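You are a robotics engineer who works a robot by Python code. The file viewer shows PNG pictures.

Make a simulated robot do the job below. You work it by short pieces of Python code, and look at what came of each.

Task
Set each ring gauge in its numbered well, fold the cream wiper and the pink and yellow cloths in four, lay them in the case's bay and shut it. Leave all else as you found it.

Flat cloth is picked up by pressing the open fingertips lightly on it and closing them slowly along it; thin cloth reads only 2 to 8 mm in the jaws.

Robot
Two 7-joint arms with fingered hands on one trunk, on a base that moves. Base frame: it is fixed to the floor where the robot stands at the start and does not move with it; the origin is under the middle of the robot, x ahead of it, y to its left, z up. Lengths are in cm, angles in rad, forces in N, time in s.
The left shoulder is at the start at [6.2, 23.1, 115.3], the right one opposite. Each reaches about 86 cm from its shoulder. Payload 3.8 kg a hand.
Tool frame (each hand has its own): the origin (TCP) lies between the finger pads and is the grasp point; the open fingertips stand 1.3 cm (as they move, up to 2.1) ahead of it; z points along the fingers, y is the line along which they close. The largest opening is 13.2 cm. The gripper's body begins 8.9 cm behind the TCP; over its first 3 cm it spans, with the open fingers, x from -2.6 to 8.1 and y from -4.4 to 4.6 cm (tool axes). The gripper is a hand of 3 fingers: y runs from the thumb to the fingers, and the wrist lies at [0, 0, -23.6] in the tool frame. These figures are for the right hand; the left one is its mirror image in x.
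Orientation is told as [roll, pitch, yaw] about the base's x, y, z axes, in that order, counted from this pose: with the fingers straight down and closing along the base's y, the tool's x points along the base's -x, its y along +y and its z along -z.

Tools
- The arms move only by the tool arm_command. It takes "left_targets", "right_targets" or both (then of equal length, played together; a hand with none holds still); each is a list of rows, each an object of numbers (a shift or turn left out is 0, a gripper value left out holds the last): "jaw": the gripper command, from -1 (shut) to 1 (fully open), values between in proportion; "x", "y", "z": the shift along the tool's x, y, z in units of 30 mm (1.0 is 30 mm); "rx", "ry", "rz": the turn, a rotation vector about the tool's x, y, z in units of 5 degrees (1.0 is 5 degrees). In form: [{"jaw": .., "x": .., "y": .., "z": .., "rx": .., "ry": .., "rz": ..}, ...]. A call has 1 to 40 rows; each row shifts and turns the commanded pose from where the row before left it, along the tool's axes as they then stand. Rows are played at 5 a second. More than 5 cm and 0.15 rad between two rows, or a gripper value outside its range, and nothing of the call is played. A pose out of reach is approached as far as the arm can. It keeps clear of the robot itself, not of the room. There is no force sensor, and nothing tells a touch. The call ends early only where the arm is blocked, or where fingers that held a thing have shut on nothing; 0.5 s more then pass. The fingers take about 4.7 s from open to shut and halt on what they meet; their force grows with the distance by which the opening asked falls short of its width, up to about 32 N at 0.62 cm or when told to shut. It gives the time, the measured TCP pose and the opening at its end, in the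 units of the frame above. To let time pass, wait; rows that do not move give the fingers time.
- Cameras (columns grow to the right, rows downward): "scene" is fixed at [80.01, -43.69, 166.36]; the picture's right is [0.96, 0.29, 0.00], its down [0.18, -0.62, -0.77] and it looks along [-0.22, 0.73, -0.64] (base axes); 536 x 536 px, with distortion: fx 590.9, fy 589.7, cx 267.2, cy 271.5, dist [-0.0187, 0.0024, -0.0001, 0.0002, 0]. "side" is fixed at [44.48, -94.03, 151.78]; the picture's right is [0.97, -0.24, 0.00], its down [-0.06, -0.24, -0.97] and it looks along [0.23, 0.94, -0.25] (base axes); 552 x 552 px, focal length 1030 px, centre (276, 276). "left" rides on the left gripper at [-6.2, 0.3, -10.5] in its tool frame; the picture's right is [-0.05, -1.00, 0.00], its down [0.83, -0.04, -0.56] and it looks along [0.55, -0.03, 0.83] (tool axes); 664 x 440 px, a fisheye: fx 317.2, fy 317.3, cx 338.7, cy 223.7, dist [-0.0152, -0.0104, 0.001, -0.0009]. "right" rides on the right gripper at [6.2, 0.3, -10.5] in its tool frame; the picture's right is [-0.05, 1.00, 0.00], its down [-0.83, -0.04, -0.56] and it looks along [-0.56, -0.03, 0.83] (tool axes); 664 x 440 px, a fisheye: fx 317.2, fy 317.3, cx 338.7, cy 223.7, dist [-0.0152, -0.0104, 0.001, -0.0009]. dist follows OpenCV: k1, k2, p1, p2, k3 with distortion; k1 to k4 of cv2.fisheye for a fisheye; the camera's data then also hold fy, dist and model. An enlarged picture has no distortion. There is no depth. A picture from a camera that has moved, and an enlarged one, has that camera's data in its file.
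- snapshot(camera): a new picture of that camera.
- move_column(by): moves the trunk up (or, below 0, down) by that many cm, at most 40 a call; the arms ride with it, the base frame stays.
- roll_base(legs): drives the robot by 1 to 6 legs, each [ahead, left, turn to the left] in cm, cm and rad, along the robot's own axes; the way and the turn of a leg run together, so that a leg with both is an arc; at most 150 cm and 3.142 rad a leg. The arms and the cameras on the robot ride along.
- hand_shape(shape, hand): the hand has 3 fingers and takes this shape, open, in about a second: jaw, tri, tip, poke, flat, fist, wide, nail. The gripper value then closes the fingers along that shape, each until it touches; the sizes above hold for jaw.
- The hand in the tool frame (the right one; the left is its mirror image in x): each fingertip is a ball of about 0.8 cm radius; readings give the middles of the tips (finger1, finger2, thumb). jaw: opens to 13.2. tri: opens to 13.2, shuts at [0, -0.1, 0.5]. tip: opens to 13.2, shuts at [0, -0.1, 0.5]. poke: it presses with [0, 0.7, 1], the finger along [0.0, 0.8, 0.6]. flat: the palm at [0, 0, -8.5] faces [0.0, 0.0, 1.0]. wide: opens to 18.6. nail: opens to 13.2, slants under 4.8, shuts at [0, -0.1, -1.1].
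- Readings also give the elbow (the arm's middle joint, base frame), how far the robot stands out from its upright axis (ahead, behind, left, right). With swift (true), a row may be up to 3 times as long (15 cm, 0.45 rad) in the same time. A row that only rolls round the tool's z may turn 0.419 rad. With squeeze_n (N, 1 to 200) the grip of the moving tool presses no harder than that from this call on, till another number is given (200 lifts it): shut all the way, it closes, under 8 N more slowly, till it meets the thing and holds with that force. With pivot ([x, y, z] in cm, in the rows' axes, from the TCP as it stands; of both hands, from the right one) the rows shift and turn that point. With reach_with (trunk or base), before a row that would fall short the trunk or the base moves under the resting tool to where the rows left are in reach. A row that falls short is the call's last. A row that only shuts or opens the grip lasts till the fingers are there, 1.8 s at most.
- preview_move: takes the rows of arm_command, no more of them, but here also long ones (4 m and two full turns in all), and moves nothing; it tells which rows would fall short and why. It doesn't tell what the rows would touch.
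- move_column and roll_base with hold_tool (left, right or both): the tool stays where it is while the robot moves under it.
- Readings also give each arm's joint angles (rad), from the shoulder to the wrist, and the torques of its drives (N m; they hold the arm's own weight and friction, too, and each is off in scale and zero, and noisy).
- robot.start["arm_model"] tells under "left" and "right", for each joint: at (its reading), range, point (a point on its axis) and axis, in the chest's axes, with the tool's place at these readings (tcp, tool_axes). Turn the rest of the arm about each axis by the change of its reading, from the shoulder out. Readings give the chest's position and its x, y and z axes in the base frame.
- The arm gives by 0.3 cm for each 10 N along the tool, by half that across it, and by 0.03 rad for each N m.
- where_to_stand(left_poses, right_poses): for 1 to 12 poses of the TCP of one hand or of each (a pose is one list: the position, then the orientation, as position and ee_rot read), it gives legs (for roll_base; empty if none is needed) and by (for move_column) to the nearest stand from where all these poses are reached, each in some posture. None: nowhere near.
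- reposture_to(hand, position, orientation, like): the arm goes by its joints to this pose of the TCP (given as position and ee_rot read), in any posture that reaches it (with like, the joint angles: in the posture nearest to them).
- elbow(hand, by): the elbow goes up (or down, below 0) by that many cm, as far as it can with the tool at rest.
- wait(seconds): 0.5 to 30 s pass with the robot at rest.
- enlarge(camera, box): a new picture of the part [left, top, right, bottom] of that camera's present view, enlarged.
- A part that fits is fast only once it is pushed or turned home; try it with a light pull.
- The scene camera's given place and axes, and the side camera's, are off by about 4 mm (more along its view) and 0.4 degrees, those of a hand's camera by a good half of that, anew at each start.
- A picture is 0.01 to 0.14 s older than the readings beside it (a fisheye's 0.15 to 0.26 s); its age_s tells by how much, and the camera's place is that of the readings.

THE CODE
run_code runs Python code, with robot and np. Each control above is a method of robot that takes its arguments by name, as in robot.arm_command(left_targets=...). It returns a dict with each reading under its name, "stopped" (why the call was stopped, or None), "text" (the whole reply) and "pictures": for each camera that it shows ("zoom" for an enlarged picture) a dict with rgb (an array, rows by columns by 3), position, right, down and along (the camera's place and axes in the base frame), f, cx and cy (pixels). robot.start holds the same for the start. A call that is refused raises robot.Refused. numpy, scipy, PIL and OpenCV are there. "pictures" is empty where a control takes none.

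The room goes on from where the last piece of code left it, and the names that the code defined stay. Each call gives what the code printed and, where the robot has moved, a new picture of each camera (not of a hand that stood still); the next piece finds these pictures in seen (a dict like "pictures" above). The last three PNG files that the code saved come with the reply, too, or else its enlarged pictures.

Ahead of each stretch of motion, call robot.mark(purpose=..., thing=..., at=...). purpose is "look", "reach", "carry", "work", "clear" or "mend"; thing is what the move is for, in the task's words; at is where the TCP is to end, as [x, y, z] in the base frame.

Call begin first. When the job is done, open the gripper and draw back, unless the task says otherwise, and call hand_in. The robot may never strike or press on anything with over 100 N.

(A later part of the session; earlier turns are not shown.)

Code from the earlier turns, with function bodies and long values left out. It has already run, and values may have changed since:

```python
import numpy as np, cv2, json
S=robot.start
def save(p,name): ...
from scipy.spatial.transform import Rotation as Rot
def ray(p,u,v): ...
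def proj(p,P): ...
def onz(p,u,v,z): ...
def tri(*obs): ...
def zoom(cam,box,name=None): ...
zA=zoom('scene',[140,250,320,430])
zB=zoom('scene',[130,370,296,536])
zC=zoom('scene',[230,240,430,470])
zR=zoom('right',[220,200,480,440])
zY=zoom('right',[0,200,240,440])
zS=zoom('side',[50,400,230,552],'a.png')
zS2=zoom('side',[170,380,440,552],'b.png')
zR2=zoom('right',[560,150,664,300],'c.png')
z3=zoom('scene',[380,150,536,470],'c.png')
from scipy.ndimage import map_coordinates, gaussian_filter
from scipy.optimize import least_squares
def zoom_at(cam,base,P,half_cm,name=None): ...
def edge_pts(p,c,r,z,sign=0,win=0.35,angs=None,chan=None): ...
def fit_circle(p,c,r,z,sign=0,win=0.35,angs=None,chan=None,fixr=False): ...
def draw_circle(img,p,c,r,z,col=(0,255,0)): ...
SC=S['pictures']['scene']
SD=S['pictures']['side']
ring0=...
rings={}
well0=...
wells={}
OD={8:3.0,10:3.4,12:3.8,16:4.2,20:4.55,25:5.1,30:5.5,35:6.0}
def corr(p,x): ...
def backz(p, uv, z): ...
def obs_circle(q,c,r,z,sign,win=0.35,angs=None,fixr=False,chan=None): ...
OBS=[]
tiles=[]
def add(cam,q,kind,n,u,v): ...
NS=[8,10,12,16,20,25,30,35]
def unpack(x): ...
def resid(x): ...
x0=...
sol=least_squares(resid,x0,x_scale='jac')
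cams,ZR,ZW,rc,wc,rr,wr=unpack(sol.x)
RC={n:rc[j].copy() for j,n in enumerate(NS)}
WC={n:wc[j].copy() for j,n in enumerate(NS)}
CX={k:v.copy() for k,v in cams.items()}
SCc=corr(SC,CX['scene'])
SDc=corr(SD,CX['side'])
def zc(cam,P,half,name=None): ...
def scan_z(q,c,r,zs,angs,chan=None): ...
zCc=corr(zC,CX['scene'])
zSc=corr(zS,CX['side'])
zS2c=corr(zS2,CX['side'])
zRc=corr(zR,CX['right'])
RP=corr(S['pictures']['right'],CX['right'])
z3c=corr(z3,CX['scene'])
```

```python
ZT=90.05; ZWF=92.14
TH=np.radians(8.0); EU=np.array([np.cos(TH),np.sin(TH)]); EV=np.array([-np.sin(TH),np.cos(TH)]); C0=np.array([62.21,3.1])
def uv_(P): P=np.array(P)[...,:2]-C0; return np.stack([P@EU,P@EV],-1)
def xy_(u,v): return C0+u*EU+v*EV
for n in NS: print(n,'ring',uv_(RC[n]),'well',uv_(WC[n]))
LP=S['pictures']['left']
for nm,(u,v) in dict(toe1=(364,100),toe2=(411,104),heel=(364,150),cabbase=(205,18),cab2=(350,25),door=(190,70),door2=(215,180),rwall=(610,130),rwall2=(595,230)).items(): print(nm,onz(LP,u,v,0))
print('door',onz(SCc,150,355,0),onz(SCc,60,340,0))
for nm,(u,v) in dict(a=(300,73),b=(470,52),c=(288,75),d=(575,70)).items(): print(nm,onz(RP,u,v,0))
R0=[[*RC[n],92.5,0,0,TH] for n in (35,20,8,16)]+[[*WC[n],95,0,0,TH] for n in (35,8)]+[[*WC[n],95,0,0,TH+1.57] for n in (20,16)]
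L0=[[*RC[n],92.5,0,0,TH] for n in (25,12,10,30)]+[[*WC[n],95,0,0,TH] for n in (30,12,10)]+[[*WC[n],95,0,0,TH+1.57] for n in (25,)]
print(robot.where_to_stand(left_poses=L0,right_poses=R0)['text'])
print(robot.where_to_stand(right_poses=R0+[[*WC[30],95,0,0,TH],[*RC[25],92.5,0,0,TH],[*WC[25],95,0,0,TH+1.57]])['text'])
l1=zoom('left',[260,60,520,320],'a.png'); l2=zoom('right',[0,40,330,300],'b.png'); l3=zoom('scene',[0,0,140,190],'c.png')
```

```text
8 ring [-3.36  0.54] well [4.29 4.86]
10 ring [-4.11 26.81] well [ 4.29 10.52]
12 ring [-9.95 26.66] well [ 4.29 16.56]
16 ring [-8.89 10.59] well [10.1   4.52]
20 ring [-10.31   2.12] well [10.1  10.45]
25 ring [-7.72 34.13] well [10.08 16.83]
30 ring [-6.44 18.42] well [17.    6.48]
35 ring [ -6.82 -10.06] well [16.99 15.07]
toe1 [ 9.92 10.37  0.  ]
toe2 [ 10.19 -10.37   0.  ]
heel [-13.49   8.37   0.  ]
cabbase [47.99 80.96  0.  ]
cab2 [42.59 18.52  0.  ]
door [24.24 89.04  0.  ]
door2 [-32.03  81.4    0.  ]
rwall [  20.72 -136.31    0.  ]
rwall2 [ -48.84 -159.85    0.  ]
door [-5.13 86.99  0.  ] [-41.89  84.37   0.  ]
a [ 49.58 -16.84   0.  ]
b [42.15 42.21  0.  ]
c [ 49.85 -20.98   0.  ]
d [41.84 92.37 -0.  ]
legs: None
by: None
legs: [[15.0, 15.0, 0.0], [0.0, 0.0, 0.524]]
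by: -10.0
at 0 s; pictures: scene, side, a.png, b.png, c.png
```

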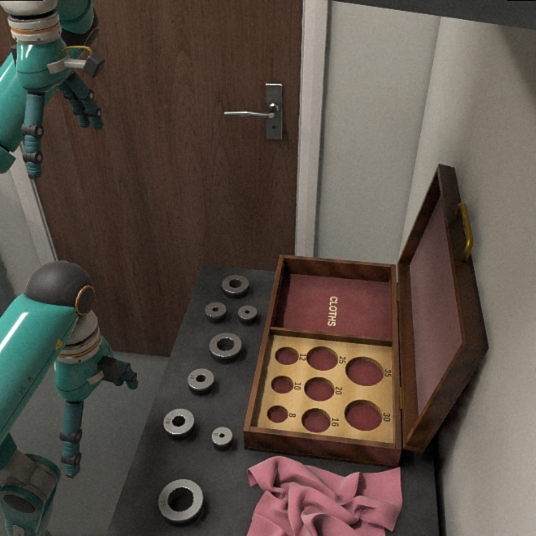

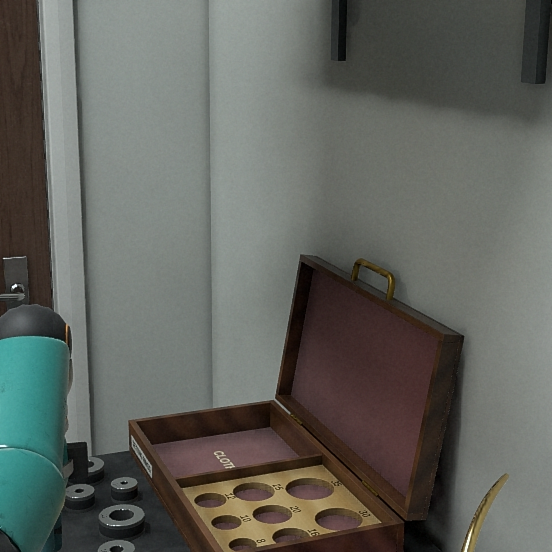

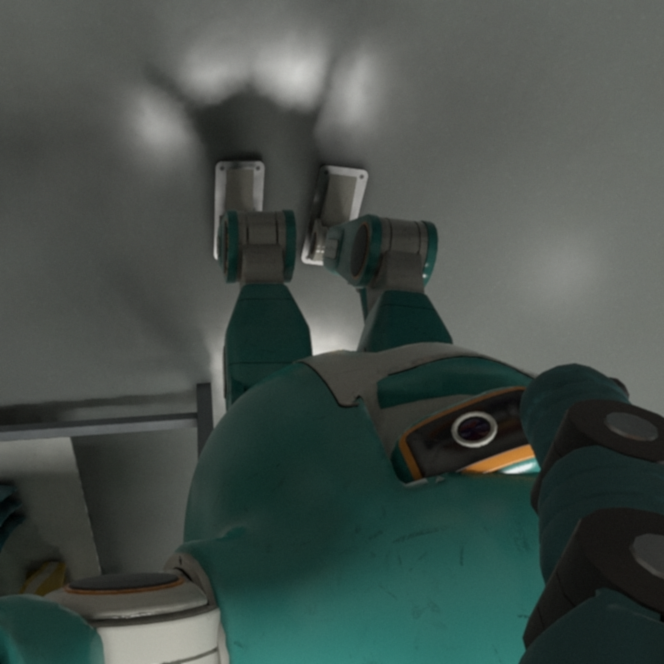

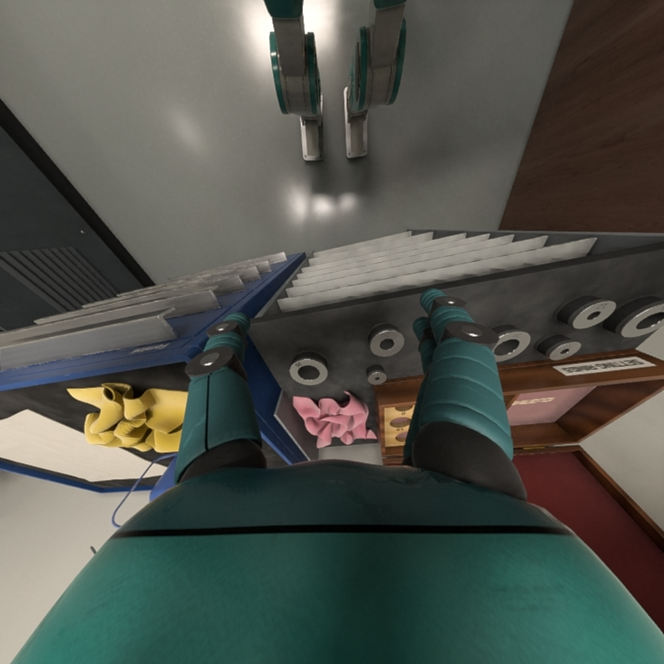

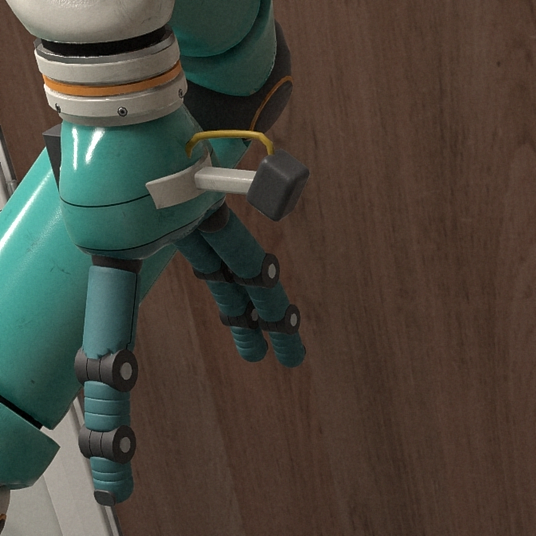

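```python
print('left knee',tri((l1,262,245),(l2,380,65)),'right knee',tri((l1,405,250),(l2,293,72)))
print('toe',tri((l1,240,161),(l2,356,158)))
AM=S['arm_model']
def R_of(rpy): return Rot.from_euler('xyz',rpy).as_matrix()@np.diag([-1.,1,-1])
def rpy_of(R): return Rot.from_matrix(R@np.diag([-1.,1,-1])).as_euler('xyz')
def rod(a,t):
    K=np.array([[0,-a[2],a[1]],[a[2],0,-a[0]],[-a[1],a[0],0]]); return np.eye(3)+np.sin(t)*K+(1-np.cos(t))*K@K
MOD={}
for h in ('left','right'):
    m=AM[h]; ax=np.array(m['axis']); ax/=np.linalg.norm(ax,axis=1)[:,None]
    U,_,Vt=np.linalg.svd(np.array(m['tool_axes']).T)
    MOD[h]=dict(at=np.array(m['at']),ax=ax,pt=np.array(m['point']),tcp=np.array(m['tcp']),R=U@Vt,lo=np.array(m['range'])[:,0],hi=np.array(m['range'])[:,1])
def fk(h,q,chest):
    m=MOD[h]; R=chest[1].copy(); t=chest[0].copy(); axs=[]; pts=[]
    for i in range(7):
        axs.append(R@m['ax'][i]); pts.append(R@m['pt'][i]+t)
        Ri=rod(m['ax'][i],q[i]-m['at'][i]); t=t+R@(m['pt'][i]-Ri@m['pt'][i]); R=R@Ri
    return R@m['tcp']+t,R@m['R'],np.array(axs),np.array(pts)
def chest_of(r): return np.array(r['chest position'],float),np.array(r['chest axes'],float).T
CH0=chest_of(S)
for h in ('left','right'):
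    p,R,a,pt=fk(h,S[h+'_joint angles'],CH0); print(h,p,rpy_of(R),S[h+'_position'],pt)
def ik(h,p,R,chest,q0,it=120,marg=0.03):
    m=MOD[h]; q=np.array(q0,float); mid=(m['lo']+m['hi'])/2; half=(m['hi']-m['lo'])/2
    for k in range(it):
        pp,RR,a,pt=fk(h,q,chest)
        e=np.r_[(p-pp)/30,Rot.from_matrix(R@RR.T).as_rotvec()]
        J=np.vstack([np.cross(a,pp-pt).T/30,a.T])
        s=(q-mid)/half; W=np.diag(1/(1+8*s**8))
        Jp=W@J.T@np.linalg.inv(J@W@J.T+1e-3*np.eye(6))
        dq=Jp@e+(np.eye(7)-Jp@J)@(-0.15*s**7)*(k<it-15)
        n=np.abs(dq).max()
        if n>0.2: dq*=0.2/n
        q=np.clip(q+dq,m['lo']+marg,m['hi']-marg)
        if n<1e-4: break
    pp,RR,a,pt=fk(h,q,chest)
    err=np.linalg.norm(p-pp)+30*np.linalg.norm(Rot.from_matrix(R@RR.T).as_rotvec())
    return q,err,pt
def chest_at(x,y,hd,dz=0,ch=CH0):
    Rz=rod([0,0,1],hd); return Rz@(ch[0]-np.array([0.13,0.22,0]))+np.array([x,y,dz]),Rz@ch[1]
qR=np.array(S['right_joint angles']); qL=qR*np.array([1,1,1,1,-1,-1,-1])
print(fk('left',qL,CH0)[0],rpy_of(fk('left',qL,CH0)[1]))
qL0=np.array(S['left_joint angles'])
for (x,y) in [(20,10),(24,10),(27,12)]:
    ch=chest_at(x,y,TH); print('base',x,y)
    for h,Ls,q0 in (('right',R0+[[*WC[30],95,0,0,TH]],qR),('left',L0,qL0)):
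        for P in Ls:
            q,e,pt=ik(h,np.array(P[:3]),R_of(P[3:]),ch,q0); print(' ',h,np.array(P)[[0,1,5]],round(e,1),q,pt[3])
```

```text
left knee (array([ 8.1 ,  9.79, 46.46]), [0.32, 0.32]) right knee (array([ 9.27, -9.56, 49.18]), [0.54, 0.54])
toe (array([10.18, 10.31, -0.02]), [0.01, 0.01])
left [ 30.66  21.32 126.03] [0.01 0.   0.  ] [30.63, 21.28, 126.05] [[  4.26  17.4  112.  ]
 [  6.22  23.13 115.3 ]
 [  9.8   30.24 120.81]
 [ 19.47  44.82 135.36]
 [ 24.03  38.29 141.35]
 [ 30.72  21.08 149.66]
 [ 30.71  21.14 144.16]]
right [44.06 -3.48 98.72] [-0.    0.   -0.01] [44.05, -3.5, 98.74] [[  4.26 -17.38 112.  ]
 [  6.95 -23.52 113.62]
 [ 16.03 -26.84 113.85]
 [ 38.2  -31.89 115.12]
 [ 42.07 -23.04 117.61]
 [ 44.08  -3.47 122.35]
 [ 44.07  -3.47 116.85]]
[47.88  3.96 99.02] [-0.02 -0.16  0.23]
base 20 10
  right [56.86 -7.82  0.14] 0.0 [ 1.64  1.49 -1.14  2.42  1.7  -1.49 -0.25] [ 50.78 -37.02 118.23]
  right [51.71  3.76  0.14] 0.0 [ 2.    1.07 -1.42  2.43  1.71 -1.38  0.21] [ 59.08 -24.75 121.35]
  right [58.8   3.17  0.14] 0.0 [ 2.02  1.12 -1.51  2.23  1.73 -1.36 -0.06] [ 58.28 -26.16 121.95]
  right [51.93 12.34  0.14] 0.0 [ 2.11  0.78 -1.49  2.21  1.74 -1.33  0.28] [ 61.11 -15.36 122.68]
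  right [76.94 20.39  0.14] 0.0 [ 2.11  0.45 -1.55  0.99  1.88 -1.49 -0.61] [ 60.92  -4.82 120.11]
  right [65.78  8.51  0.14] 0.0 [ 2.1   0.95 -1.53  1.87  1.82 -1.4  -0.24] [ 60.06 -20.51 123.09]
  right [70.75 14.85  1.71] 0.0 [ 2.1   0.72 -1.53  1.51  1.84 -1.43 -1.93] [ 61.43 -13.38 121.91]
  right [71.58  8.98  1.71] 0.0 [ 2.07  0.88 -1.54  1.63  1.83 -1.43 -1.99] [ 60.77 -18.69 122.08]
  right [78.14 11.88  0.14] 0.0 [ 2.08  0.7  -1.57  1.23  1.86 -1.46 -0.63] [ 61.65 -12.95 121.02]
  left [49.81 35.82  0.14] 0.0 [ 2.01  1.5  -1.57  2.46 -1.42  1.33 -0.22] [ 37.    61.98 122.93]
  left [48.64 28.12  0.14] 0.0 [ 2.09  1.22 -1.57  2.48 -1.42  1.29  0.09] [ 44.35  56.7  123.81]
  left [54.41 29.08  0.14] 0.0 [ 2.05  1.21 -1.56  2.28 -1.4   1.32 -0.09] [ 44.85  56.6  122.91]
  left [53.27 20.45  0.14] 0.0 [ 2.12  0.93 -1.55  2.23 -1.39  1.3   0.14] [ 50.4   49.28 123.53]
  left [78.14 11.88  0.14] 0.0 [ 2.18  0.32 -1.67  0.84 -1.14  1.46 -0.65] [ 55.06  30.79 120.71]
  left [64.15 20.1   0.14] 0.0 [ 2.16  0.84 -1.58  1.8  -1.28  1.36 -0.21] [ 51.53  46.64 124.16]
  left [64.99 14.11  0.14] 0.0 [ 2.19  0.67 -1.58  1.66 -1.26  1.36 -0.17] [ 53.46  41.16 124.07]
  left [69.85 21.17  1.71] 0.0 [ 2.15  0.78 -1.62  1.56 -1.25  1.37  1.17] [ 52.44  44.98 123.54]
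base 24 10
  right [56.86 -7.82  0.14] 3.6 [ 1.27  1.38 -0.68  2.48  1.7  -1.7  -0.11] [ 54.91 -37.42 111.97]
  right [51.71  3.76  0.14] 3.4 [ 1.84  0.98 -1.22  2.48  1.69 -1.53  0.4 ] [ 64.39 -23.35 117.11]
  right [58.8   3.17  0.14] 0.0 [ 2.02  1.11 -1.48  2.35  1.72 -1.36  0.08] [ 62.37 -25.94 121.97]
  right [51.93 12.34  0.14] 0.0 [ 2.12  0.73 -1.46  2.31  1.73 -1.33  0.43] [ 65.17 -13.61 122.86]
  right [76.94 20.39  0.14] 0.0 [ 2.13  0.52 -1.54  1.22  1.87 -1.46 -0.45] [ 65.16  -6.99 121.13]
  right [65.78  8.51  0.14] 0.0 [ 2.11  0.96 -1.52  2.01  1.82 -1.38 -0.11] [ 63.81 -20.94 123.5 ]
  right [70.75 14.85  1.71] 0.0 [ 2.11  0.75 -1.52  1.67  1.83 -1.41 -1.8 ] [ 65.22 -14.28 122.56]
  right [71.58  8.98  1.71] 0.0 [ 2.09  0.92 -1.53  1.79  1.82 -1.41 -1.86] [ 64.37 -19.76 122.68]
  right [78.14 11.88  0.14] 0.0 [ 2.09  0.77 -1.56  1.44  1.85 -1.44 -0.49] [ 65.36 -14.97 121.81]
  left [49.81 35.82  0.14] 7.6 [ 2.29  1.56 -1.89  2.48 -1.43  1.22 -0.17] [ 38.49  61.92 126.07]
  left [48.64 28.12  0.14] 9.1 [ 2.3   1.24 -1.79  2.48 -1.41  1.15  0.18] [ 46.86  55.84 128.04]
  left [54.41 29.08  0.14] 0.0 [ 2.06  1.25 -1.55  2.42 -1.41  1.31  0.01] [ 47.84  57.38 123.25]
  left [53.27 20.45  0.14] 0.0 [ 2.12  0.93 -1.53  2.36 -1.41  1.29  0.28] [ 54.27  49.34 123.8 ]
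  left [78.14 11.88  0.14] 0.0 [ 2.19  0.45 -1.64  1.14 -1.18  1.41 -0.48] [ 58.85  34.45 122.25]
  left [64.15 20.1   0.14] 0.0 [ 2.16  0.89 -1.56  1.96 -1.3   1.34 -0.09] [ 54.79  47.88 124.55]
  left [64.99 14.11  0.14] 0.0 [ 2.19  0.71 -1.56  1.83 -1.28  1.34 -0.04] [ 57.    42.32 124.53]
  left [69.85 21.17  1.71] 0.0 [ 2.15  0.85 -1.6   1.74 -1.27  1.36  1.3 ] [ 55.48  46.82 124.07]
base 27 12
  right [56.86 -7.82  0.14] 8.8 [ 1.    1.35 -0.36  2.48  1.72 -1.82 -0.09] [ 55.5  -36.95 108.23]
  right [51.71  3.76  0.14] 9.8 [ 1.63  0.92 -0.98  2.48  1.69 -1.72  0.51] [ 67.4  -21.68 111.18]
  right [58.8   3.17  0.14] 0.0 [ 1.87  1.15 -1.31  2.48  1.7  -1.46  0.17] [ 65.02 -25.93 119.18]
  right [51.93 12.34  0.14] 0.0 [ 2.09  0.74 -1.41  2.43  1.71 -1.35  0.56] [ 68.35 -11.92 122.14]
  right [76.94 20.39  0.14] 0.0 [ 2.13  0.62 -1.54  1.44  1.86 -1.43 -0.34] [ 68.35  -8.07 121.95]
  right [65.78  8.51  0.14] 0.0 [ 2.1   1.03 -1.5   2.15  1.81 -1.37 -0.03] [ 66.08 -20.96 123.76]
  right [70.75 14.85  1.71] 0.0 [ 2.12  0.82 -1.51  1.84  1.83 -1.4  -1.71] [ 67.86 -14.59 123.06]
  right [71.58  8.98  1.71] 0.0 [ 2.08  1.   -1.52  1.94  1.81 -1.4  -1.78] [ 66.57 -20.17 123.07]
  right [78.14 11.88  0.14] 0.0 [ 2.09  0.86 -1.55  1.62  1.84 -1.42 -0.4 ] [ 67.83 -15.94 122.39]
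  left [49.81 35.82  0.14] 15.2 [ 2.49  1.53 -2.07  2.48 -1.43  1.14 -0.06] [ 41.46  62.79 128.54]
  left [48.64 28.12  0.14] 14.8 [ 2.42  1.15 -1.85  2.48 -1.4   1.06  0.32] [ 50.67  55.14 130.73]
  left [54.41 29.08  0.14] 1.9 [ 2.12  1.19 -1.58  2.48 -1.42  1.27  0.16] [ 52.08  57.74 124.39]
  left [53.27 20.45  0.14] 0.0 [ 2.14  0.85 -1.5   2.42 -1.41  1.29  0.42] [ 58.53  48.84 123.9 ]
  left [78.14 11.88  0.14] 0.0 [ 2.2   0.45 -1.61  1.26 -1.2   1.39 -0.36] [ 61.7   36.51 122.83]
  left [64.15 20.1   0.14] 0.0 [ 2.17  0.85 -1.54  2.04 -1.3   1.33  0.03] [ 58.23  48.74 124.86]
  left [64.99 14.11  0.14] 0.0 [ 2.21  0.67 -1.53  1.9  -1.28  1.33  0.07] [ 60.26  42.99 124.79]
  left [69.85 21.17  1.71] 0.0 [ 2.17  0.83 -1.58  1.84 -1.28  1.35  1.41] [ 58.6   48.26 124.46]
at 0 s; pictures: none, as the robot has not moved
```

```python
ST={}; CMD={}; JAW={'left':1.0,'right':1.0}
def sync(r,hands=('left','right')):
    ST.update({k:v for k,v in r.items() if k not in ('pictures','text')})
    for h in hands:
        if h+'_position' in r: CMD[h]=(np.array(r[h+'_position'],float),R_of(r[h+'_ee_rot']))
sync(S)
def show(r,hands=('left','right')):
    print('t',r.get('time_s'),'stopped',r.get('stopped'))
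    for h in hands:
        if h+'_position' in r: print(h,r[h+'_position'],r[h+'_ee_rot'],'gap',r[h+'_finger_gap'],'tips',r[h+'_fingertips'],'q',r[h+'_joint angles'],'elb',r[h+'_elbow'])
def leg_to(x,y,hd):
    x0,y0,h0=ST['robot x, y, heading']; d=np.array([x-x0,y-y0]); t=hd-h0; a=h0+t/2
    s=1 if abs(t)<1e-6 else (t/2)/np.sin(t/2)
    return [float(s*(d[0]*np.cos(a)+d[1]*np.sin(a))),float(s*(-d[0]*np.sin(a)+d[1]*np.cos(a))),float(t)]
robot.mark(purpose='reach',thing='ring gauge 16',at=[float(RC[16][0]),float(RC[16][1]),92.5])
r=robot.roll_base(legs=[leg_to(19,9,TH)]); sync(r); print(r['text'])
```

```text
time_s: 5.9
left_position: [45.12, 32.97, 126.02]
left_ee_rot: [0.009, 0.002, 0.133]
left_finger_gap: 13.17
left_shape: jaw
left_fingertips: [[-1.23, 7.4, 0.54], [1.22, 7.4, 0.58], [-0.03, -7.45, 0.43]]
left_joint angles: [2.793, 1.414, -1.477, 1.843, -0.689, 2.004, -0.367]
left_joint torques: [5.12, -5.14, 4.23, -5.26, 0.02, -0.06, 0.0]
left_elbow: [31.01, 54.91, 135.39]
right_position: [61.58, 10.13, 98.76]
right_ee_rot: [-0.002, 0.0, 0.119]
right_finger_gap: 13.17
right_shape: jaw
right_fingertips: [[1.21, 7.41, 0.43], [-1.21, 7.46, 0.47], [-0.07, -7.44, 0.39]]
right_joint angles: [1.829, 0.745, -1.021, 1.806, 1.655, -1.808, -0.091]
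right_joint torques: [12.76, 4.44, 5.54, -0.96, 0.16, -0.16, 0.05]
right_elbow: [59.4, -18.81, 115.09]
trunk travel left (down, up): [-42.4, 5.8]
robot x, y, heading: [17.35, 7.75, 0.127]
stands out: [48.0, 28.0, 52.0, 38.0]
chest position: [19.81, 8.3, 112.68]
chest axes: [[0.9307, 0.1198, -0.3457], [-0.1277, 0.9918, 0.0], [0.3428, 0.0441, 0.9384]]
stopped in leg 1: the robot was blocked (the scanner: something stands in the base's way); the commanded pose is now the measured one
at 6 s; pictures: scene, right, left, side
```

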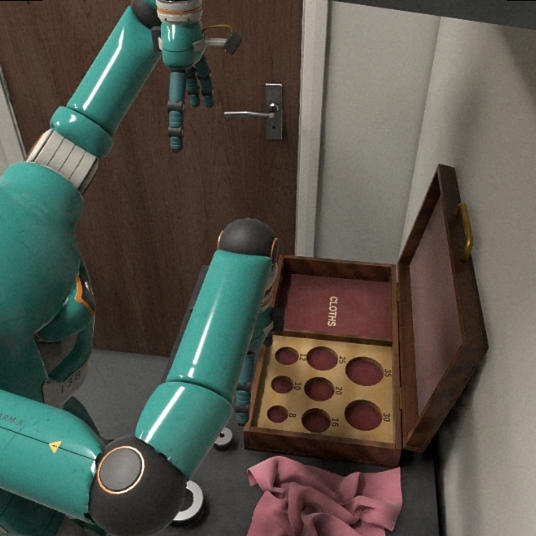

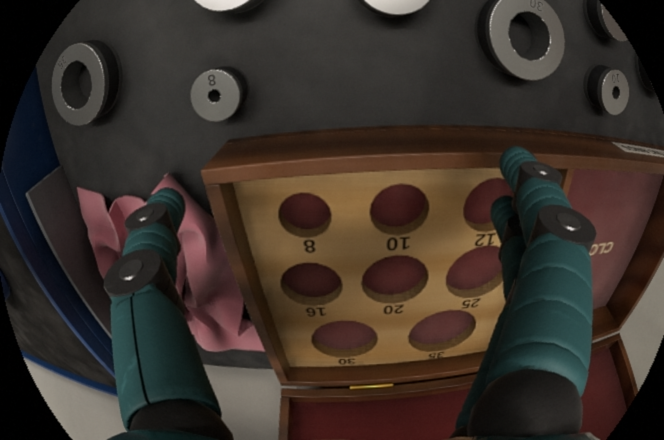

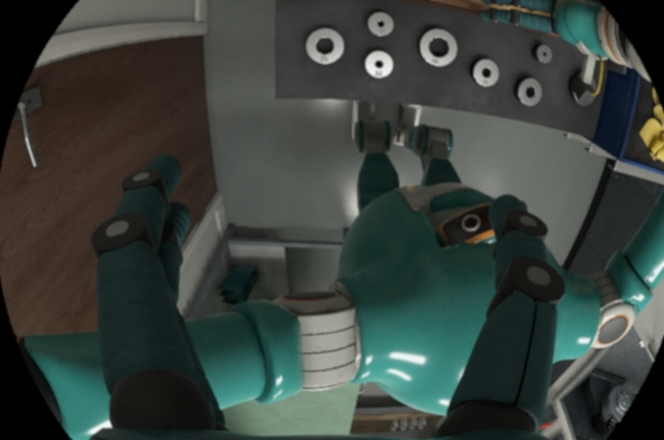

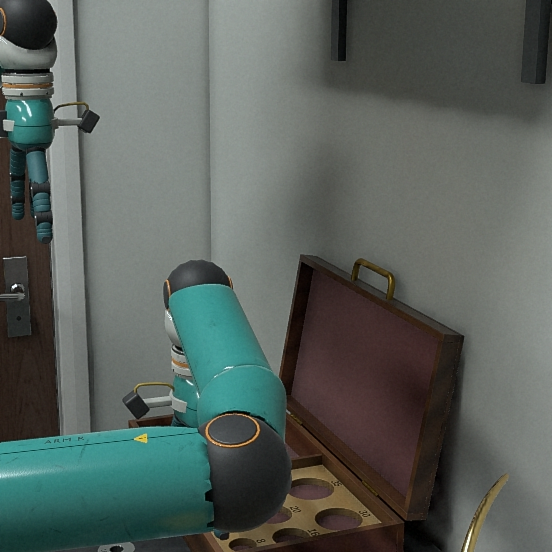

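```python
def teal_mask(rgb):
    a=rgb.astype(float); 
    return (a[...,1]>a[...,0]*1.25+3)&(a[...,2]>a[...,0]*1.2+3)
def edges_multi(q,feats,win):
    g=gaussian_filter(q['rgb'].astype(float).mean(2),0.8); bad=cv2.dilate(teal_mask(q['rgb']).astype(np.uint8),np.ones((7,7)))>0
    if 'mask' in q: bad|=q['mask']
    out=[]
    for j,(c,r,z,sign) in enumerate(feats):
        rs=np.linspace(r-win,r+win,41); U=[]
        for a in np.linspace(0,2*np.pi,64,endpoint=False):
            P=np.stack([c[0]+rs*np.cos(a),c[1]+rs*np.sin(a),np.full_like(rs,z)],1)
            if ((P[0]-q['position'])@q['along'])<1: continue
            uv=proj(q,P)
            if uv.min()<1 or uv[:,0].max()>g.shape[1]-2 or uv[:,1].max()>g.shape[0]-2: continue
            if bad[uv[:,1].astype(int),uv[:,0].astype(int)].any(): continue
            s=map_coordinates(g,[uv[:,1],uv[:,0]],order=1); d=np.gradient(s)*sign
            i=int(np.argmax(d[1:-1]))+1
            if d[i]/(rs[1]-rs[0])>40: U.append(uv[i])
        out.append(np.array(U).reshape(-1,2))
    return out
def localise(q,feats,x0=None,wins=(0.5,0.3,0.15,0.1),name=None):
    x=np.zeros(6) if x0 is None else x0.copy()
    for w in wins:
        U=edges_multi(corr(q,x),feats,w)
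        def f(x):
            qq=corr(q,x); o=[]
            for (c,r,z,s),uv in zip(feats,U):
                if len(uv): P=backz(qq,uv,z); o.append((np.hypot(P[:,0]-c[0],P[:,1]-c[1])-r)/0.05)
            return np.r_[np.concatenate(o),x[:3]/0.8,x[3:]/0.012]
        s=least_squares(f,x,loss='cauchy',f_scale=max(w*4,0.6),x_scale=[1,1,1,.03,.03,.03]); x=s.x
    res=s.fun[:-6]*0.05
    if name:
        im=q['rgb'].copy()
        for c,r,z,sg in feats: draw_circle(im,corr(q,x),c,r,z)
        save(im,name)
    return x,(len(res),round(float(np.mean(np.abs(res)<0.05)),2),round(float(np.median(np.abs(res))),3))
WR={n:wr[j] for j,n in enumerate(NS)}; RR={n:rr[j] for j,n in enumerate(NS)}
def wfeat(ns): return [(WC[n],WR[n],ZW,1) for n in ns]
def rfeat(ns): return [(RC[n],RR[n],ZR,-1) for n in ns]+[(RC[n],n/20,ZR,1) for n in ns]
def tool_err(h,q,x,mount=None):
    # world position of the TCP implied by the camera correction, less the told one
    p=np.array(ST[h+'_position']); v=p-np.array(q['position'])
    return x[:3]+Rot.from_rotvec(x[3:]).apply(v)-v
q=zoom('right',[170,60,530,400])
x,info=localise(q,wfeat(NS)+rfeat([8]),name='a.png'); print(x[:3],np.degrees(x[3:]),info,'tcp err',tool_err('right',q,x)); XR=x
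q2=zoom('left',[290,0,560,130])
x,info=localise(q2,rfeat([25,12,10,30,16,20,8]),wins=(0.8,0.5,0.3,0.15,0.12),name='b.png'); print(x[:3],np.degrees(x[3:]),info,'tcp err',tool_err('left',q2,x)); XL=x
Pt=np.array(ST['right_position'])+R_of(ST['right_ee_rot'])@np.array(ST['right_fingertips'][2])
q3=zc('scene',Pt,5); im=q3['rgb'].copy(); u=proj(q3,Pt)[0]; rad=0.8*q3['f']/np.linalg.norm(Pt-q3['position'])
cv2.circle(im,(int(u[0]),int(u[1])),int(rad),(255,0,0),1); save(im,'c.png'); print(rad/0.8,'px/cm')
qc=corr(q,XR)
```

```text
[ 0.13  0.11 -0.21] [-0.06 -0.27  0.17] (600, 0.98, 0.012) tcp err [ 0.18  0.11 -0.18]
[ 0.15 -0.29  0.46] [ 0.02  0.   -0.25] (896, 0.78, 0.025) tcp err [ 0.15 -0.26  0.45]
52.98216199618562 px/cm
at 6 s; pictures: a.png, b.png, c.png
```

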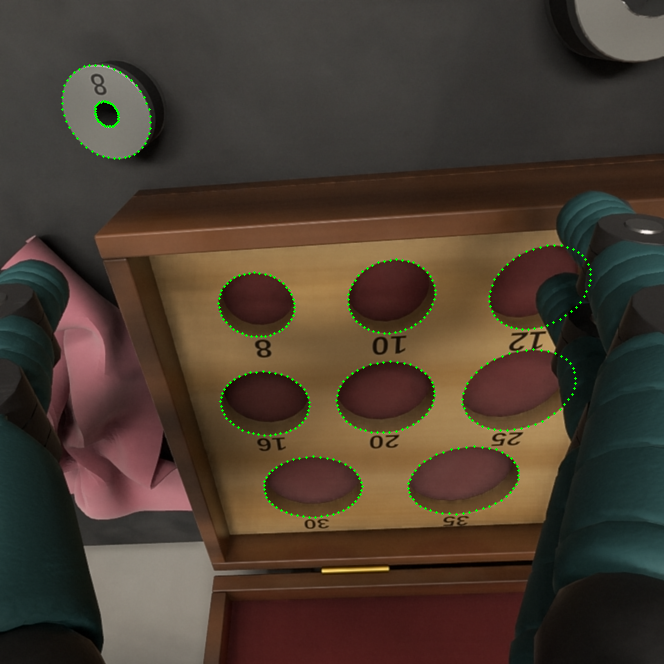

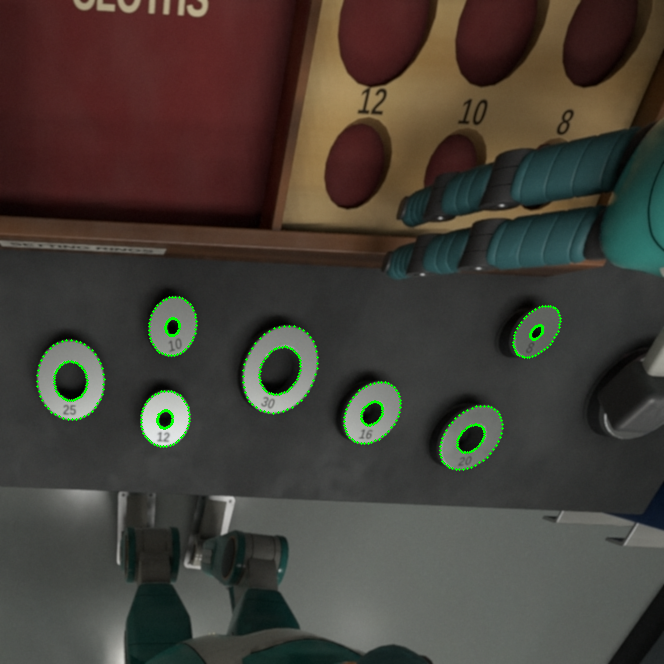

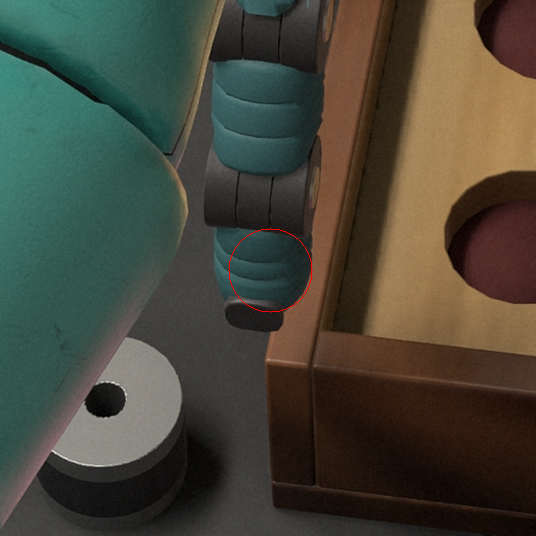

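```python
def tips_w(h): return np.array(ST[h+'_position'])+np.array(ST[h+'_fingertips'])@R_of(ST[h+'_ee_rot']).T
def draw_ball(im,q,P,r=0.8,col=(255,0,0)):
    v=P-q['position']; d=np.linalg.norm(v); v=v/d; a=np.cross(v,[0.3,0.5,0.8]); a/=np.linalg.norm(a); b=np.cross(v,a)
    t=np.linspace(0,2*np.pi,40); uv=proj(q,P+r*(np.outer(np.cos(t),a)+np.outer(np.sin(t),b)))
    for k in uv:
        if np.all(np.abs(k)<5000): cv2.circle(im,(int(round(k[0])),int(round(k[1]))),1,col,-1)
T=tips_w('right'); tl=[]
for box in ([120,160,220,260],[460,130,570,240]):
    qq=zoom('right',box); im=qq['rgb'].copy()
    for P in T: draw_ball(im,qq,P)
    tl.append(im)
save(np.hstack(tl),'a.png')
LPn=robot.snapshot(camera='left')['pictures']['left']
qq=corr(zoom('left',[440,0,500,40]),XL); im=qq['rgb'].copy()
for P in T: draw_ball(im,qq,P)
save(im,'b.png')
T=tips_w('left'); tl=[]
for cam in ('scene','side'):
    qq=zc(cam,T.mean(0),10); im=qq['rgb'].copy()
    for P in T: draw_ball(im,qq,P)
    tl.append(cv2.resize(im,(600,600)))
save(np.hstack(tl),'c.png')
for nm,(u,v) in dict(inner_corner=(147,256),inner_back=(229,535)).items(): print(nm,uv_(onz(qc,u,v,ZW)))
q2c=corr(q2,XL); print('divider',uv_(onz(q2c,283,229,ZW)),uv_(onz(q2c,272,228,94.66)),uv_(onz(q2c,261,228,94.66)))
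```

```text
inner_corner [1.68 0.87]
inner_back [21.5   0.85]
divider [ 1.22 20.38] [ 0.97 21.48] [ 0.94 22.17]
at 6 s; pictures: a.png, b.png, c.png
```

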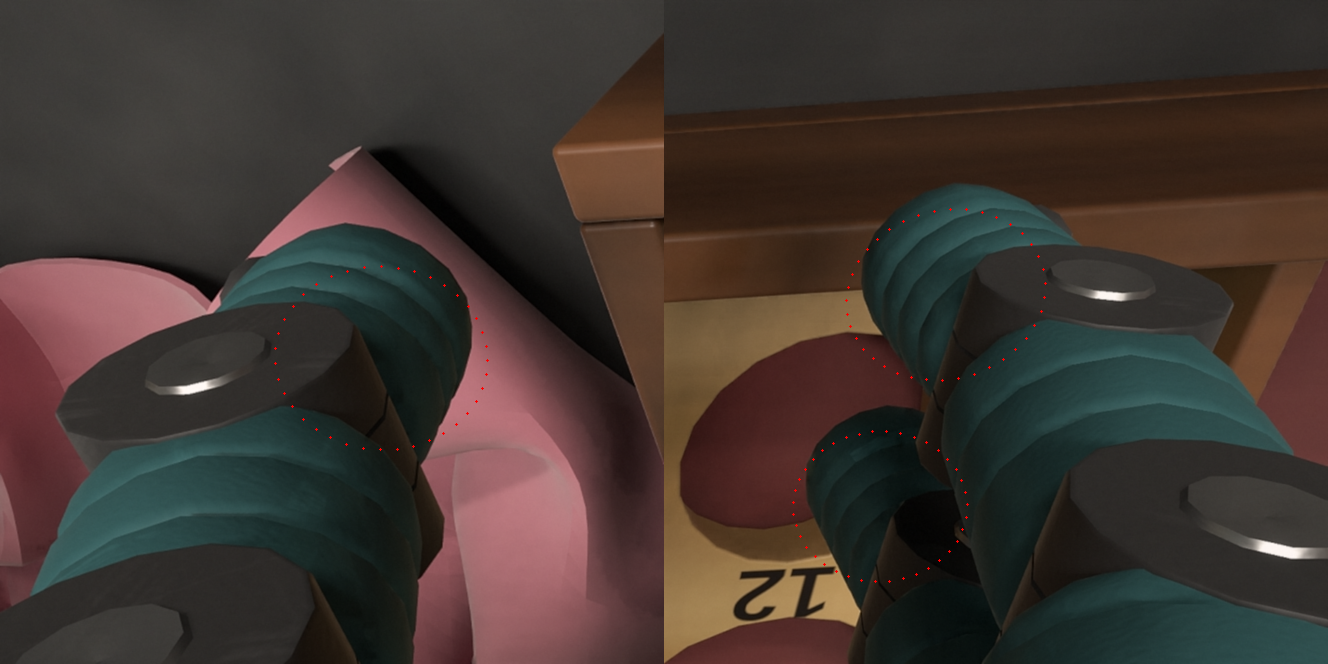

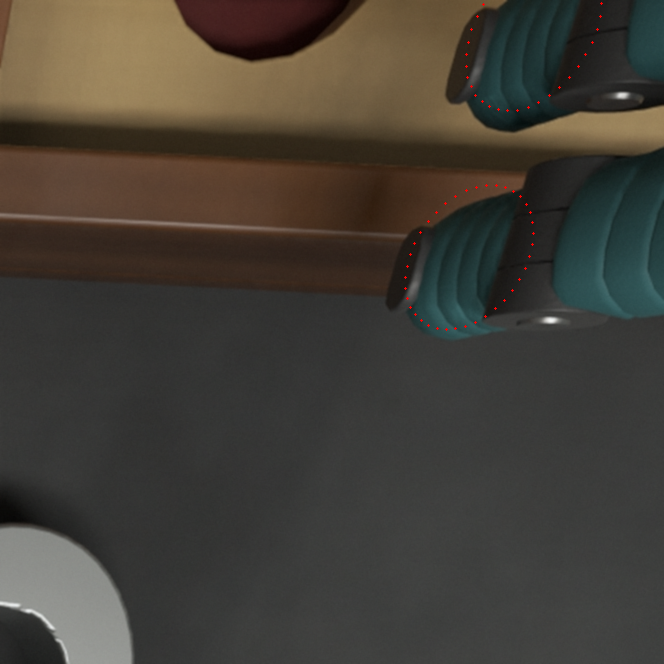

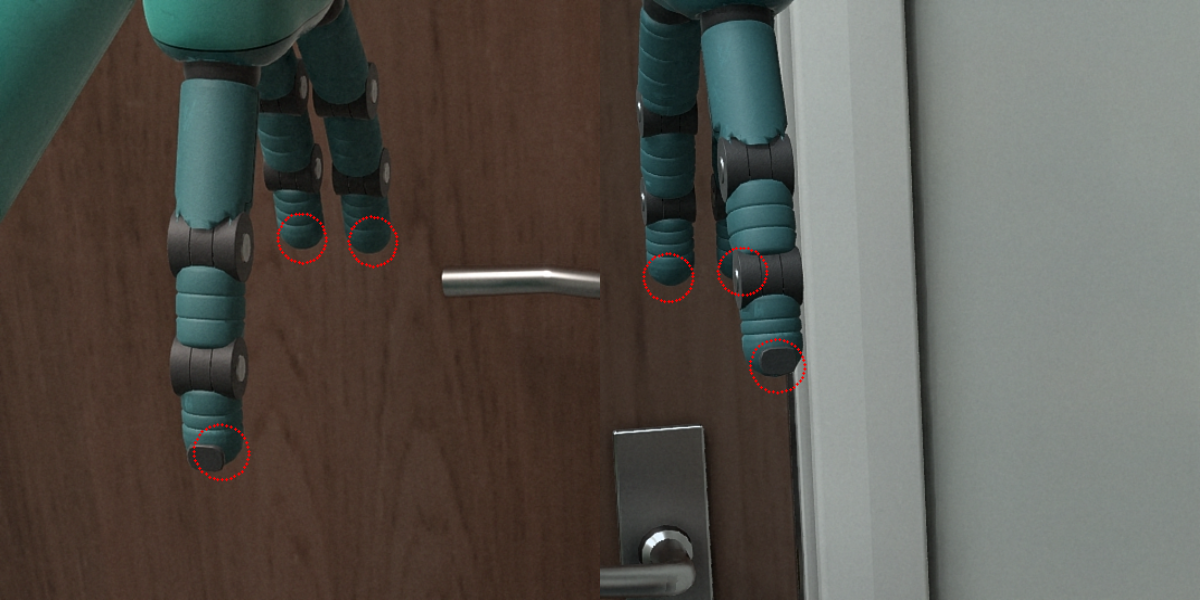

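```python
def tip_xy(c,n,yaw,op):
    r=OD[n]/2; ey=np.array([-np.sin(yaw),np.cos(yaw)]); ex=np.array([np.cos(yaw),np.sin(yaw)])
    f=np.sqrt((r+0.8)**2-1.44)+op; t=r+0.8+op
    return [c-t*ey,c+f*ey+1.2*ex,c+f*ey-1.2*ex]
def clear_well(n,yaw,placed,op=0.25):
    m=9
    for P in tip_xy(WC[n],n,yaw,op):
        u,v=uv_(P); m=min(m,u-0.95,21.4-u,v-0.87,20.4-v)
        for k in placed: m=min(m,np.linalg.norm(P-WC[k])-OD[k]/2)
    return m-0.85
def clear_pick(n,yaw,left,op=0.7):
    m=9
    for P in tip_xy(RC[n],n,yaw,op):
        u,v=uv_(P)
        m=min(m,np.hypot(max(0,-u),max(0,-v))-0.8)
        for k in left:
            if k!=n: m=min(m,np.linalg.norm(P-RC[k])-OD[k]/2)
    return m-0.85
order=[16,20,8,35,25,30,12,10]; placed=[]; left=list(NS)
A=np.arange(-180,180,15)
print('      ',' '.join('%5d'%a for a in A))
for n in order:
    print('pick%2d'%n,' '.join('%5.1f'%clear_pick(n,TH+np.radians(a),left) for a in A))
    print('well%2d'%n,' '.join('%5.1f'%clear_well(n,TH+np.radians(a),placed) for a in A))
    placed.append(n); left.remove(n)
```

```text
-180  -165  -150  -135  -120  -105   -90   -75   -60   -45   -30   -15     0    15    30    45    60    75    90   105   120   135   150   165
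pick16   1.3   1.9   2.3   2.9   3.7   3.7   3.1   2.2   1.5   1.1   1.1   1.3   1.1   1.2   1.7   2.5   3.4   3.8   3.6   3.4   2.5   1.7   1.2   1.0
well16  -0.1  -0.3  -0.3  -0.1   0.3   0.9   1.6   2.0   1.2   0.6   0.1  -0.2  -0.3  -0.2   0.1   0.6   1.2   2.0   1.6   0.9   0.3  -0.1  -0.3  -0.3
pick20   3.7   2.8   1.9   1.2   1.0   1.4   1.1   1.1   1.7   2.5   3.4   4.4   4.9   4.0   3.0   2.1   1.3   1.0   1.2   1.8   2.7   3.7   4.7   4.7
well20   0.1  -0.3  -0.2   0.2   1.0   1.8   2.7   3.0   2.2   1.3   0.5  -0.1  -0.3  -0.1   0.5   1.3   2.2   3.0   2.7   1.8   1.0   0.2  -0.2  -0.3
pick 8   1.4   0.6  -0.1  -0.8  -1.2  -1.2  -0.9  -1.2  -1.2  -1.0  -0.7  -0.1   0.5   1.2   1.1   0.4  -0.4  -1.1  -1.3  -1.2  -0.9  -0.4   0.2   0.9
well 8   0.9   0.7   0.6   0.5   0.3   0.0  -0.1   0.0   0.3   0.6   0.9   0.7   0.6   0.7   0.3   0.1  -0.0   0.0   0.3   0.0  -0.0   0.1   0.3   0.7
pick35   7.2   8.2   8.2   8.2   8.2   8.2   7.6   6.7   6.2   6.1   6.2   6.1   6.4   7.1   8.1   8.2   8.2   8.2   8.2   7.6   6.7   6.1   6.0   6.4
well35   0.4   0.6   0.6  -0.0  -0.4  -0.5  -0.3  -0.5  -0.4  -0.0   0.5   0.4   0.6   0.4   0.5   0.7   0.0  -0.4  -0.5  -0.4   0.0   0.7   1.0   0.6
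pick25   1.0   1.3   1.8   1.6   1.9   2.1   2.2   2.1   2.2   1.9   1.2   1.0   1.3   1.7   1.6   2.0   2.6   2.2   2.0   2.2   1.8   1.2   1.1   1.3
well25  -0.9  -0.8  -0.4  -0.2  -0.3   0.1  -0.3  -0.2  -0.0  -0.5  -0.8  -0.9  -0.7  -0.9  -0.8  -0.5  -0.1  -0.3  -0.1   0.5   0.9   0.2  -0.4  -0.8
pick30   2.2   2.0   1.7   1.1   0.7   0.6   0.7   0.6   0.7   1.1   1.7   2.3   1.9   2.1   2.1   1.8   1.1   0.7   0.5   0.7   1.1   1.8   2.2   1.9
well30   0.9   1.0   0.7   0.2  -0.2  -0.2  -0.0  -0.2  -0.2   0.2   0.7   1.0   1.0   1.0   1.1   0.9   0.3  -0.1  -0.2  -0.1   0.3   0.6   1.0   1.0
pick12   3.1   2.3   1.4   0.6   0.1  -0.0   0.4   0.0   0.0   0.5   1.2   2.1   3.0   3.5   2.6   1.7   0.9   0.2  -0.1   0.1   0.7   1.6   2.4   3.3
well12   0.0   0.1   0.4  -0.1  -0.5  -0.5  -0.5  -0.4  -0.5  -0.2   0.1   0.1   0.3   0.1   0.1  -0.2  -0.4  -0.4  -0.5  -0.4  -0.4  -0.2   0.1   0.1
pick10   1.3   0.6  -0.0  -0.4  -0.6  -0.6  -0.4  -0.6  -0.6  -0.4  -0.0   0.6   1.3   1.6   0.9   0.2  -0.3  -0.6  -0.7  -0.6  -0.3   0.2   0.9   1.6
well10   0.5   0.7   0.6   0.2  -0.0  -0.2  -0.3  -0.2  -0.0   0.2   0.6   0.7   0.6   0.7   0.2  -0.1  -0.2  -0.2  -0.1  -0.2  -0.2  -0.1   0.2   0.7
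at 6 s; pictures: none, as the robot has not moved
```

```python
from scipy.interpolate import PchipInterpolator, CubicHermiteSpline
def J(gap): return float(np.clip(2*gap/13.2-1,-1,1))
YAW={'left':ST['left_ee_rot'][2],'right':ST['right_ee_rot'][2]}
def cur(h):
    p,R=CMD[h]; e=rpy_of(R); e[2]=YAW[h]+(e[2]-YAW[h]+np.pi)%(2*np.pi)-np.pi
    return np.r_[p,e]
def traj(h,keys):
    # keys: (rows, pos or None, rpy/yaw or None, jaw gap or None)
    v=np.r_[cur(h),JAW[h]]; ts=[0]; V=[v]
    for k in keys:
        k=list(k)+[None]*(4-len(k)); v=V[-1].copy()
        if k[1] is not None: v[:3]=k[1]
        if k[2] is not None: v[3:6]=[0,0,k[2]] if np.isscalar(k[2]) else k[2]
        if k[3] is not None: v[6]=J(k[3])
        ts.append(ts[-1]+k[0]); V.append(v)
    V=np.array(V); ts=np.array(ts,float)
    if len(ts)>2: D=PchipInterpolator(ts,V).derivative()(ts)
    else: D=np.zeros_like(V)
    sl0=(V[1]-V[0])/(ts[1]-ts[0]); sl1=(V[-1]-V[-2])/(ts[-1]-ts[-2])
    D[0]=0.4*sl0; D[-1]=0.3*sl1
    return CubicHermiteSpline(ts,V,D)(np.arange(1,int(ts[-1])+1))
def rows_of(h,T):
    p,R=CMD[h]; out=[]
    for v in T:
        Rn=R_of(v[3:6]); d=R.T@(v[:3]-p)/3; w=np.degrees(Rot.from_matrix(R.T@Rn).as_rotvec())/5
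        out.append(dict(x=float(d[0]),y=float(d[1]),z=float(d[2]),rx=float(w[0]),ry=float(w[1]),rz=float(w[2]),jaw=float(np.clip(v[6],-1,1))))
        p,R=v[:3],Rn
    return out
def lims(rows): return max(3*np.linalg.norm([r['x'],r['y'],r['z']]) for r in rows),max(np.radians(5)*np.linalg.norm([r['rx'],r['ry'],r['rz']]) for r in rows)
def build(left,right):
    T={h:(k if isinstance(k,np.ndarray) else traj(h,k)) for h,k in (('left',left),('right',right)) if k is not None}
    n=max(len(t) for t in T.values())
    T={h:np.vstack([t]+[t[-1:]]*(n-len(t))) for h,t in T.items()}
    return T,{h+'_targets':rows_of(h,t) for h,t in T.items()}
def preview(left=None,right=None):
    T,a=build(left,right); print({k:(len(v),np.round(lims(v),3)) for k,v in a.items()})
    print(robot.preview_move(**a)['text'])
def go(left=None,right=None,resync=True,quiet=False,**kw):
    T,a=build(left,right)
    for k,v in a.items():
        l=lims(v); assert len(v)<=40 and (kw.get('swift') or (l[0]<=5 and l[1]<=0.15)),(k,len(v),l)
    r=robot.arm_command(**a,**kw)
    for h,t in T.items():
        JAW[h]=float(np.clip(t[-1,6],-1,1)); YAW[h]=t[-1,5]; CMD[h]=(t[-1,:3].copy(),R_of(t[-1,3:6]))
    sync(r,hands=tuple(T) if (resync or r['stopped']) else ())
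    if not quiet: show(r,tuple(T))
    for h,t in T.items():
        e=np.array(r[h+'_position'])-t[-1,:3]
        if np.linalg.norm(e)>0.25 or r['stopped']: print('  !!',h,'off by',e,r['stopped'])
    global LAST; LAST=r
    return r
ERR={'right':np.array([-0.15,0.05,0.0]),'left':np.array([-0.1,-0.1,0.45])}
def grasp_xy(n,yaw):
    r=OD[n]/2; off=((r+0.8)-np.sqrt((r+0.8)**2-1.44))/2
    return RC[n]-off*np.array([-np.sin(yaw),np.cos(yaw)])
y16=TH+np.radians(75)
P=np.r_[grasp_xy(16,y16),96.0]-ERR['right']
k=[(8,[56.5,11.3,98.9],TH+np.radians(38),8.5),(9,P,y16,OD[16]+1.6)]
preview(right=k)
robot.mark(purpose='reach',thing='ring gauge 16',at=[float(P[0]),float(P[1]),92.8])
r=go(right=k)
```

```text
{'right_targets': (17, array([0.78, 0.1 ]))}
every row is in reach
right fingertips at the last pose, as now bent (base frame): [[44.7, 12.0, 95.5], [45.0, 14.4, 95.5], [59.6, 11.4, 95.6]]
t 9.8 stopped None
right [52.19, 12.28, 95.94] [0.002, 0.002, 1.445] gap 5.74 tips [[1.23, 3.57, 0.45], [-1.19, 3.59, 0.57], [-0.01, -3.84, 0.33]] q [1.829, 0.661, -1.079, 2.059, 1.667, -1.74, -1.093] elb [59.6, -16.21, 114.31]
at 10 s; pictures: scene, right, side
```

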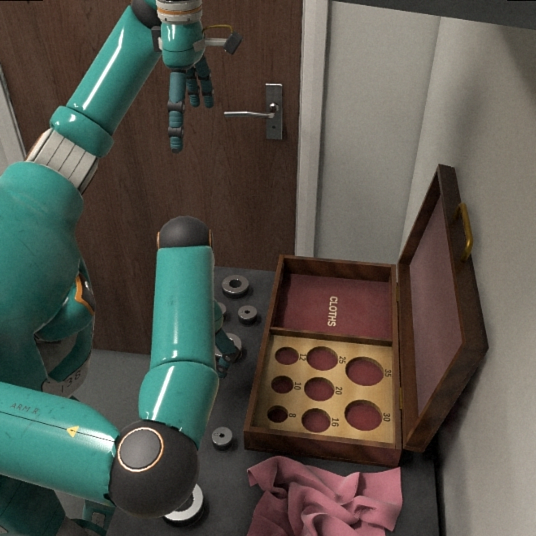

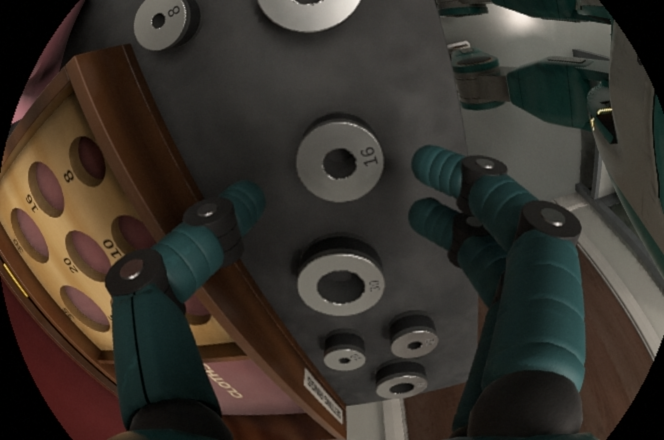

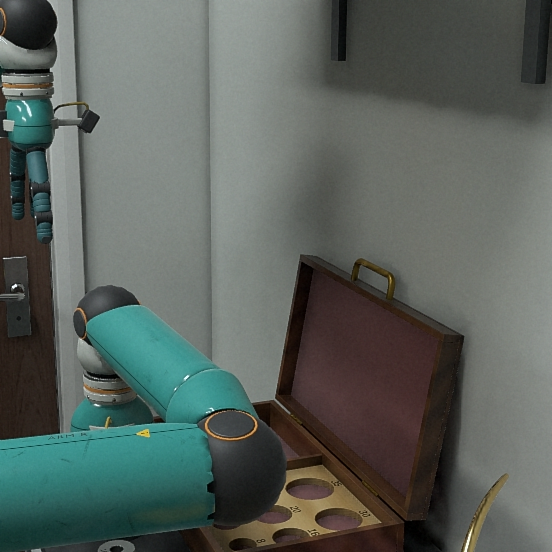

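```python
def to_tool(h,q):
    p=np.array(ST[h+'_position']); R=R_of(ST[h+'_ee_rot']); t=dict(q)
    t['position']=R.T@(np.array(q['position'])-p)
    for k in ('right','down','along'): t[k]=R.T@np.array(q[k])
    return t
def onx(p,u,v,x):
    o,d=ray(p,u,v); return o+d*(x-o[0])/d[0]
tq=to_tool('right',seen['right'])
for nm,(u,v,x) in dict(f_dip=(485,164,2.2),f_pip=(554,219,2.25),t_dip=(206,212,1.1),t_pip=(131,269,1.15)).items(): print(nm,onx(tq,u,v,x))
tq0=to_tool('right',seen['right'])
q=zoom('right',[200,20,480,400])
x,info=localise(q,rfeat([16,30,12,10,20]),x0=XR,name='a.png'); print(x[:3],np.degrees(x[3:]),info,'tcp err',tool_err('right',q,x))
qq=zoom('right',[90,120,600,330]); im=qq['rgb'].copy()
for P in tips_w('right'): draw_ball(im,qq,P)
save(im,'b.png')
```

```text
f_dip [ 2.2   5.05 -1.2 ]
f_pip [ 2.25  5.65 -4.73]
t_dip [ 1.1  -4.51 -1.73]
t_pip [ 1.15 -5.99 -4.77]
[-0.17  0.31 -0.2 ] [ 0.17 -0.13  0.18] (533, 0.89, 0.015) tcp err [-0.17  0.34 -0.18]
at 10 s; pictures: a.png, b.png
```

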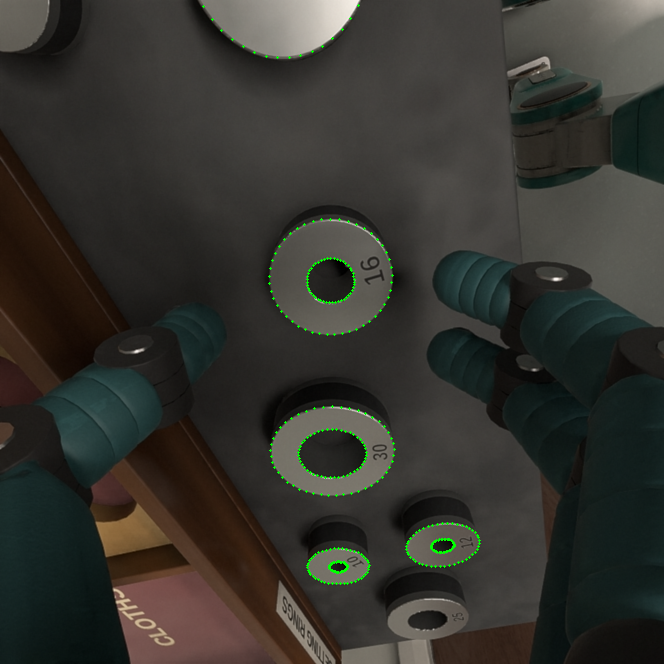

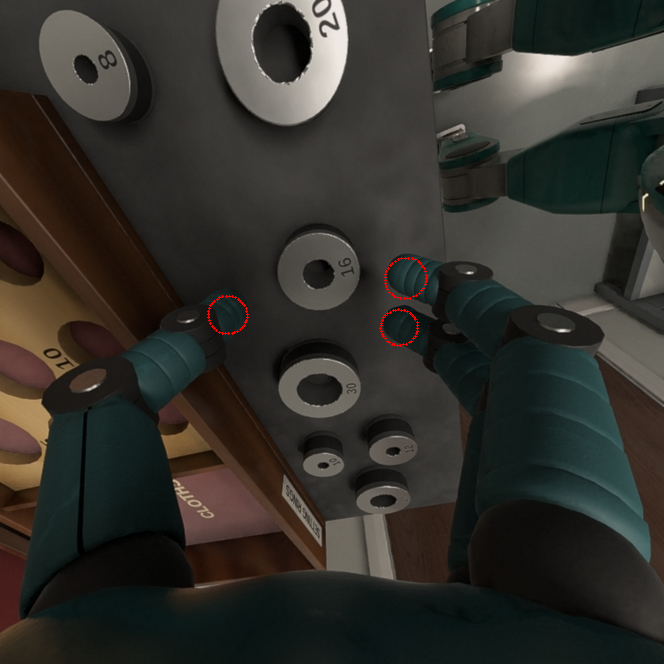

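```python
P=np.r_[grasp_xy(16,y16),92.2]-ERR['right']
robot.mark(purpose='reach',thing='ring gauge 16',at=list(map(float,P)))
r=go(right=[(5,P,y16,OD[16]+1.0),(1,None,None,0.0)],squeeze_n=12)
```

```text
t 12.5 stopped None
right [52.24, 12.3, 92.22] [-0.005, -0.002, 1.454] gap 3.37 tips [[1.22, 2.47, 0.5], [-1.19, 2.57, 0.5], [0.0, -2.58, 0.36]] q [1.768, 0.651, -1.134, 2.079, 1.571, -1.698, -1.1] elb [59.6, -16.39, 112.09]
at 13 s; pictures: scene, right, side
```

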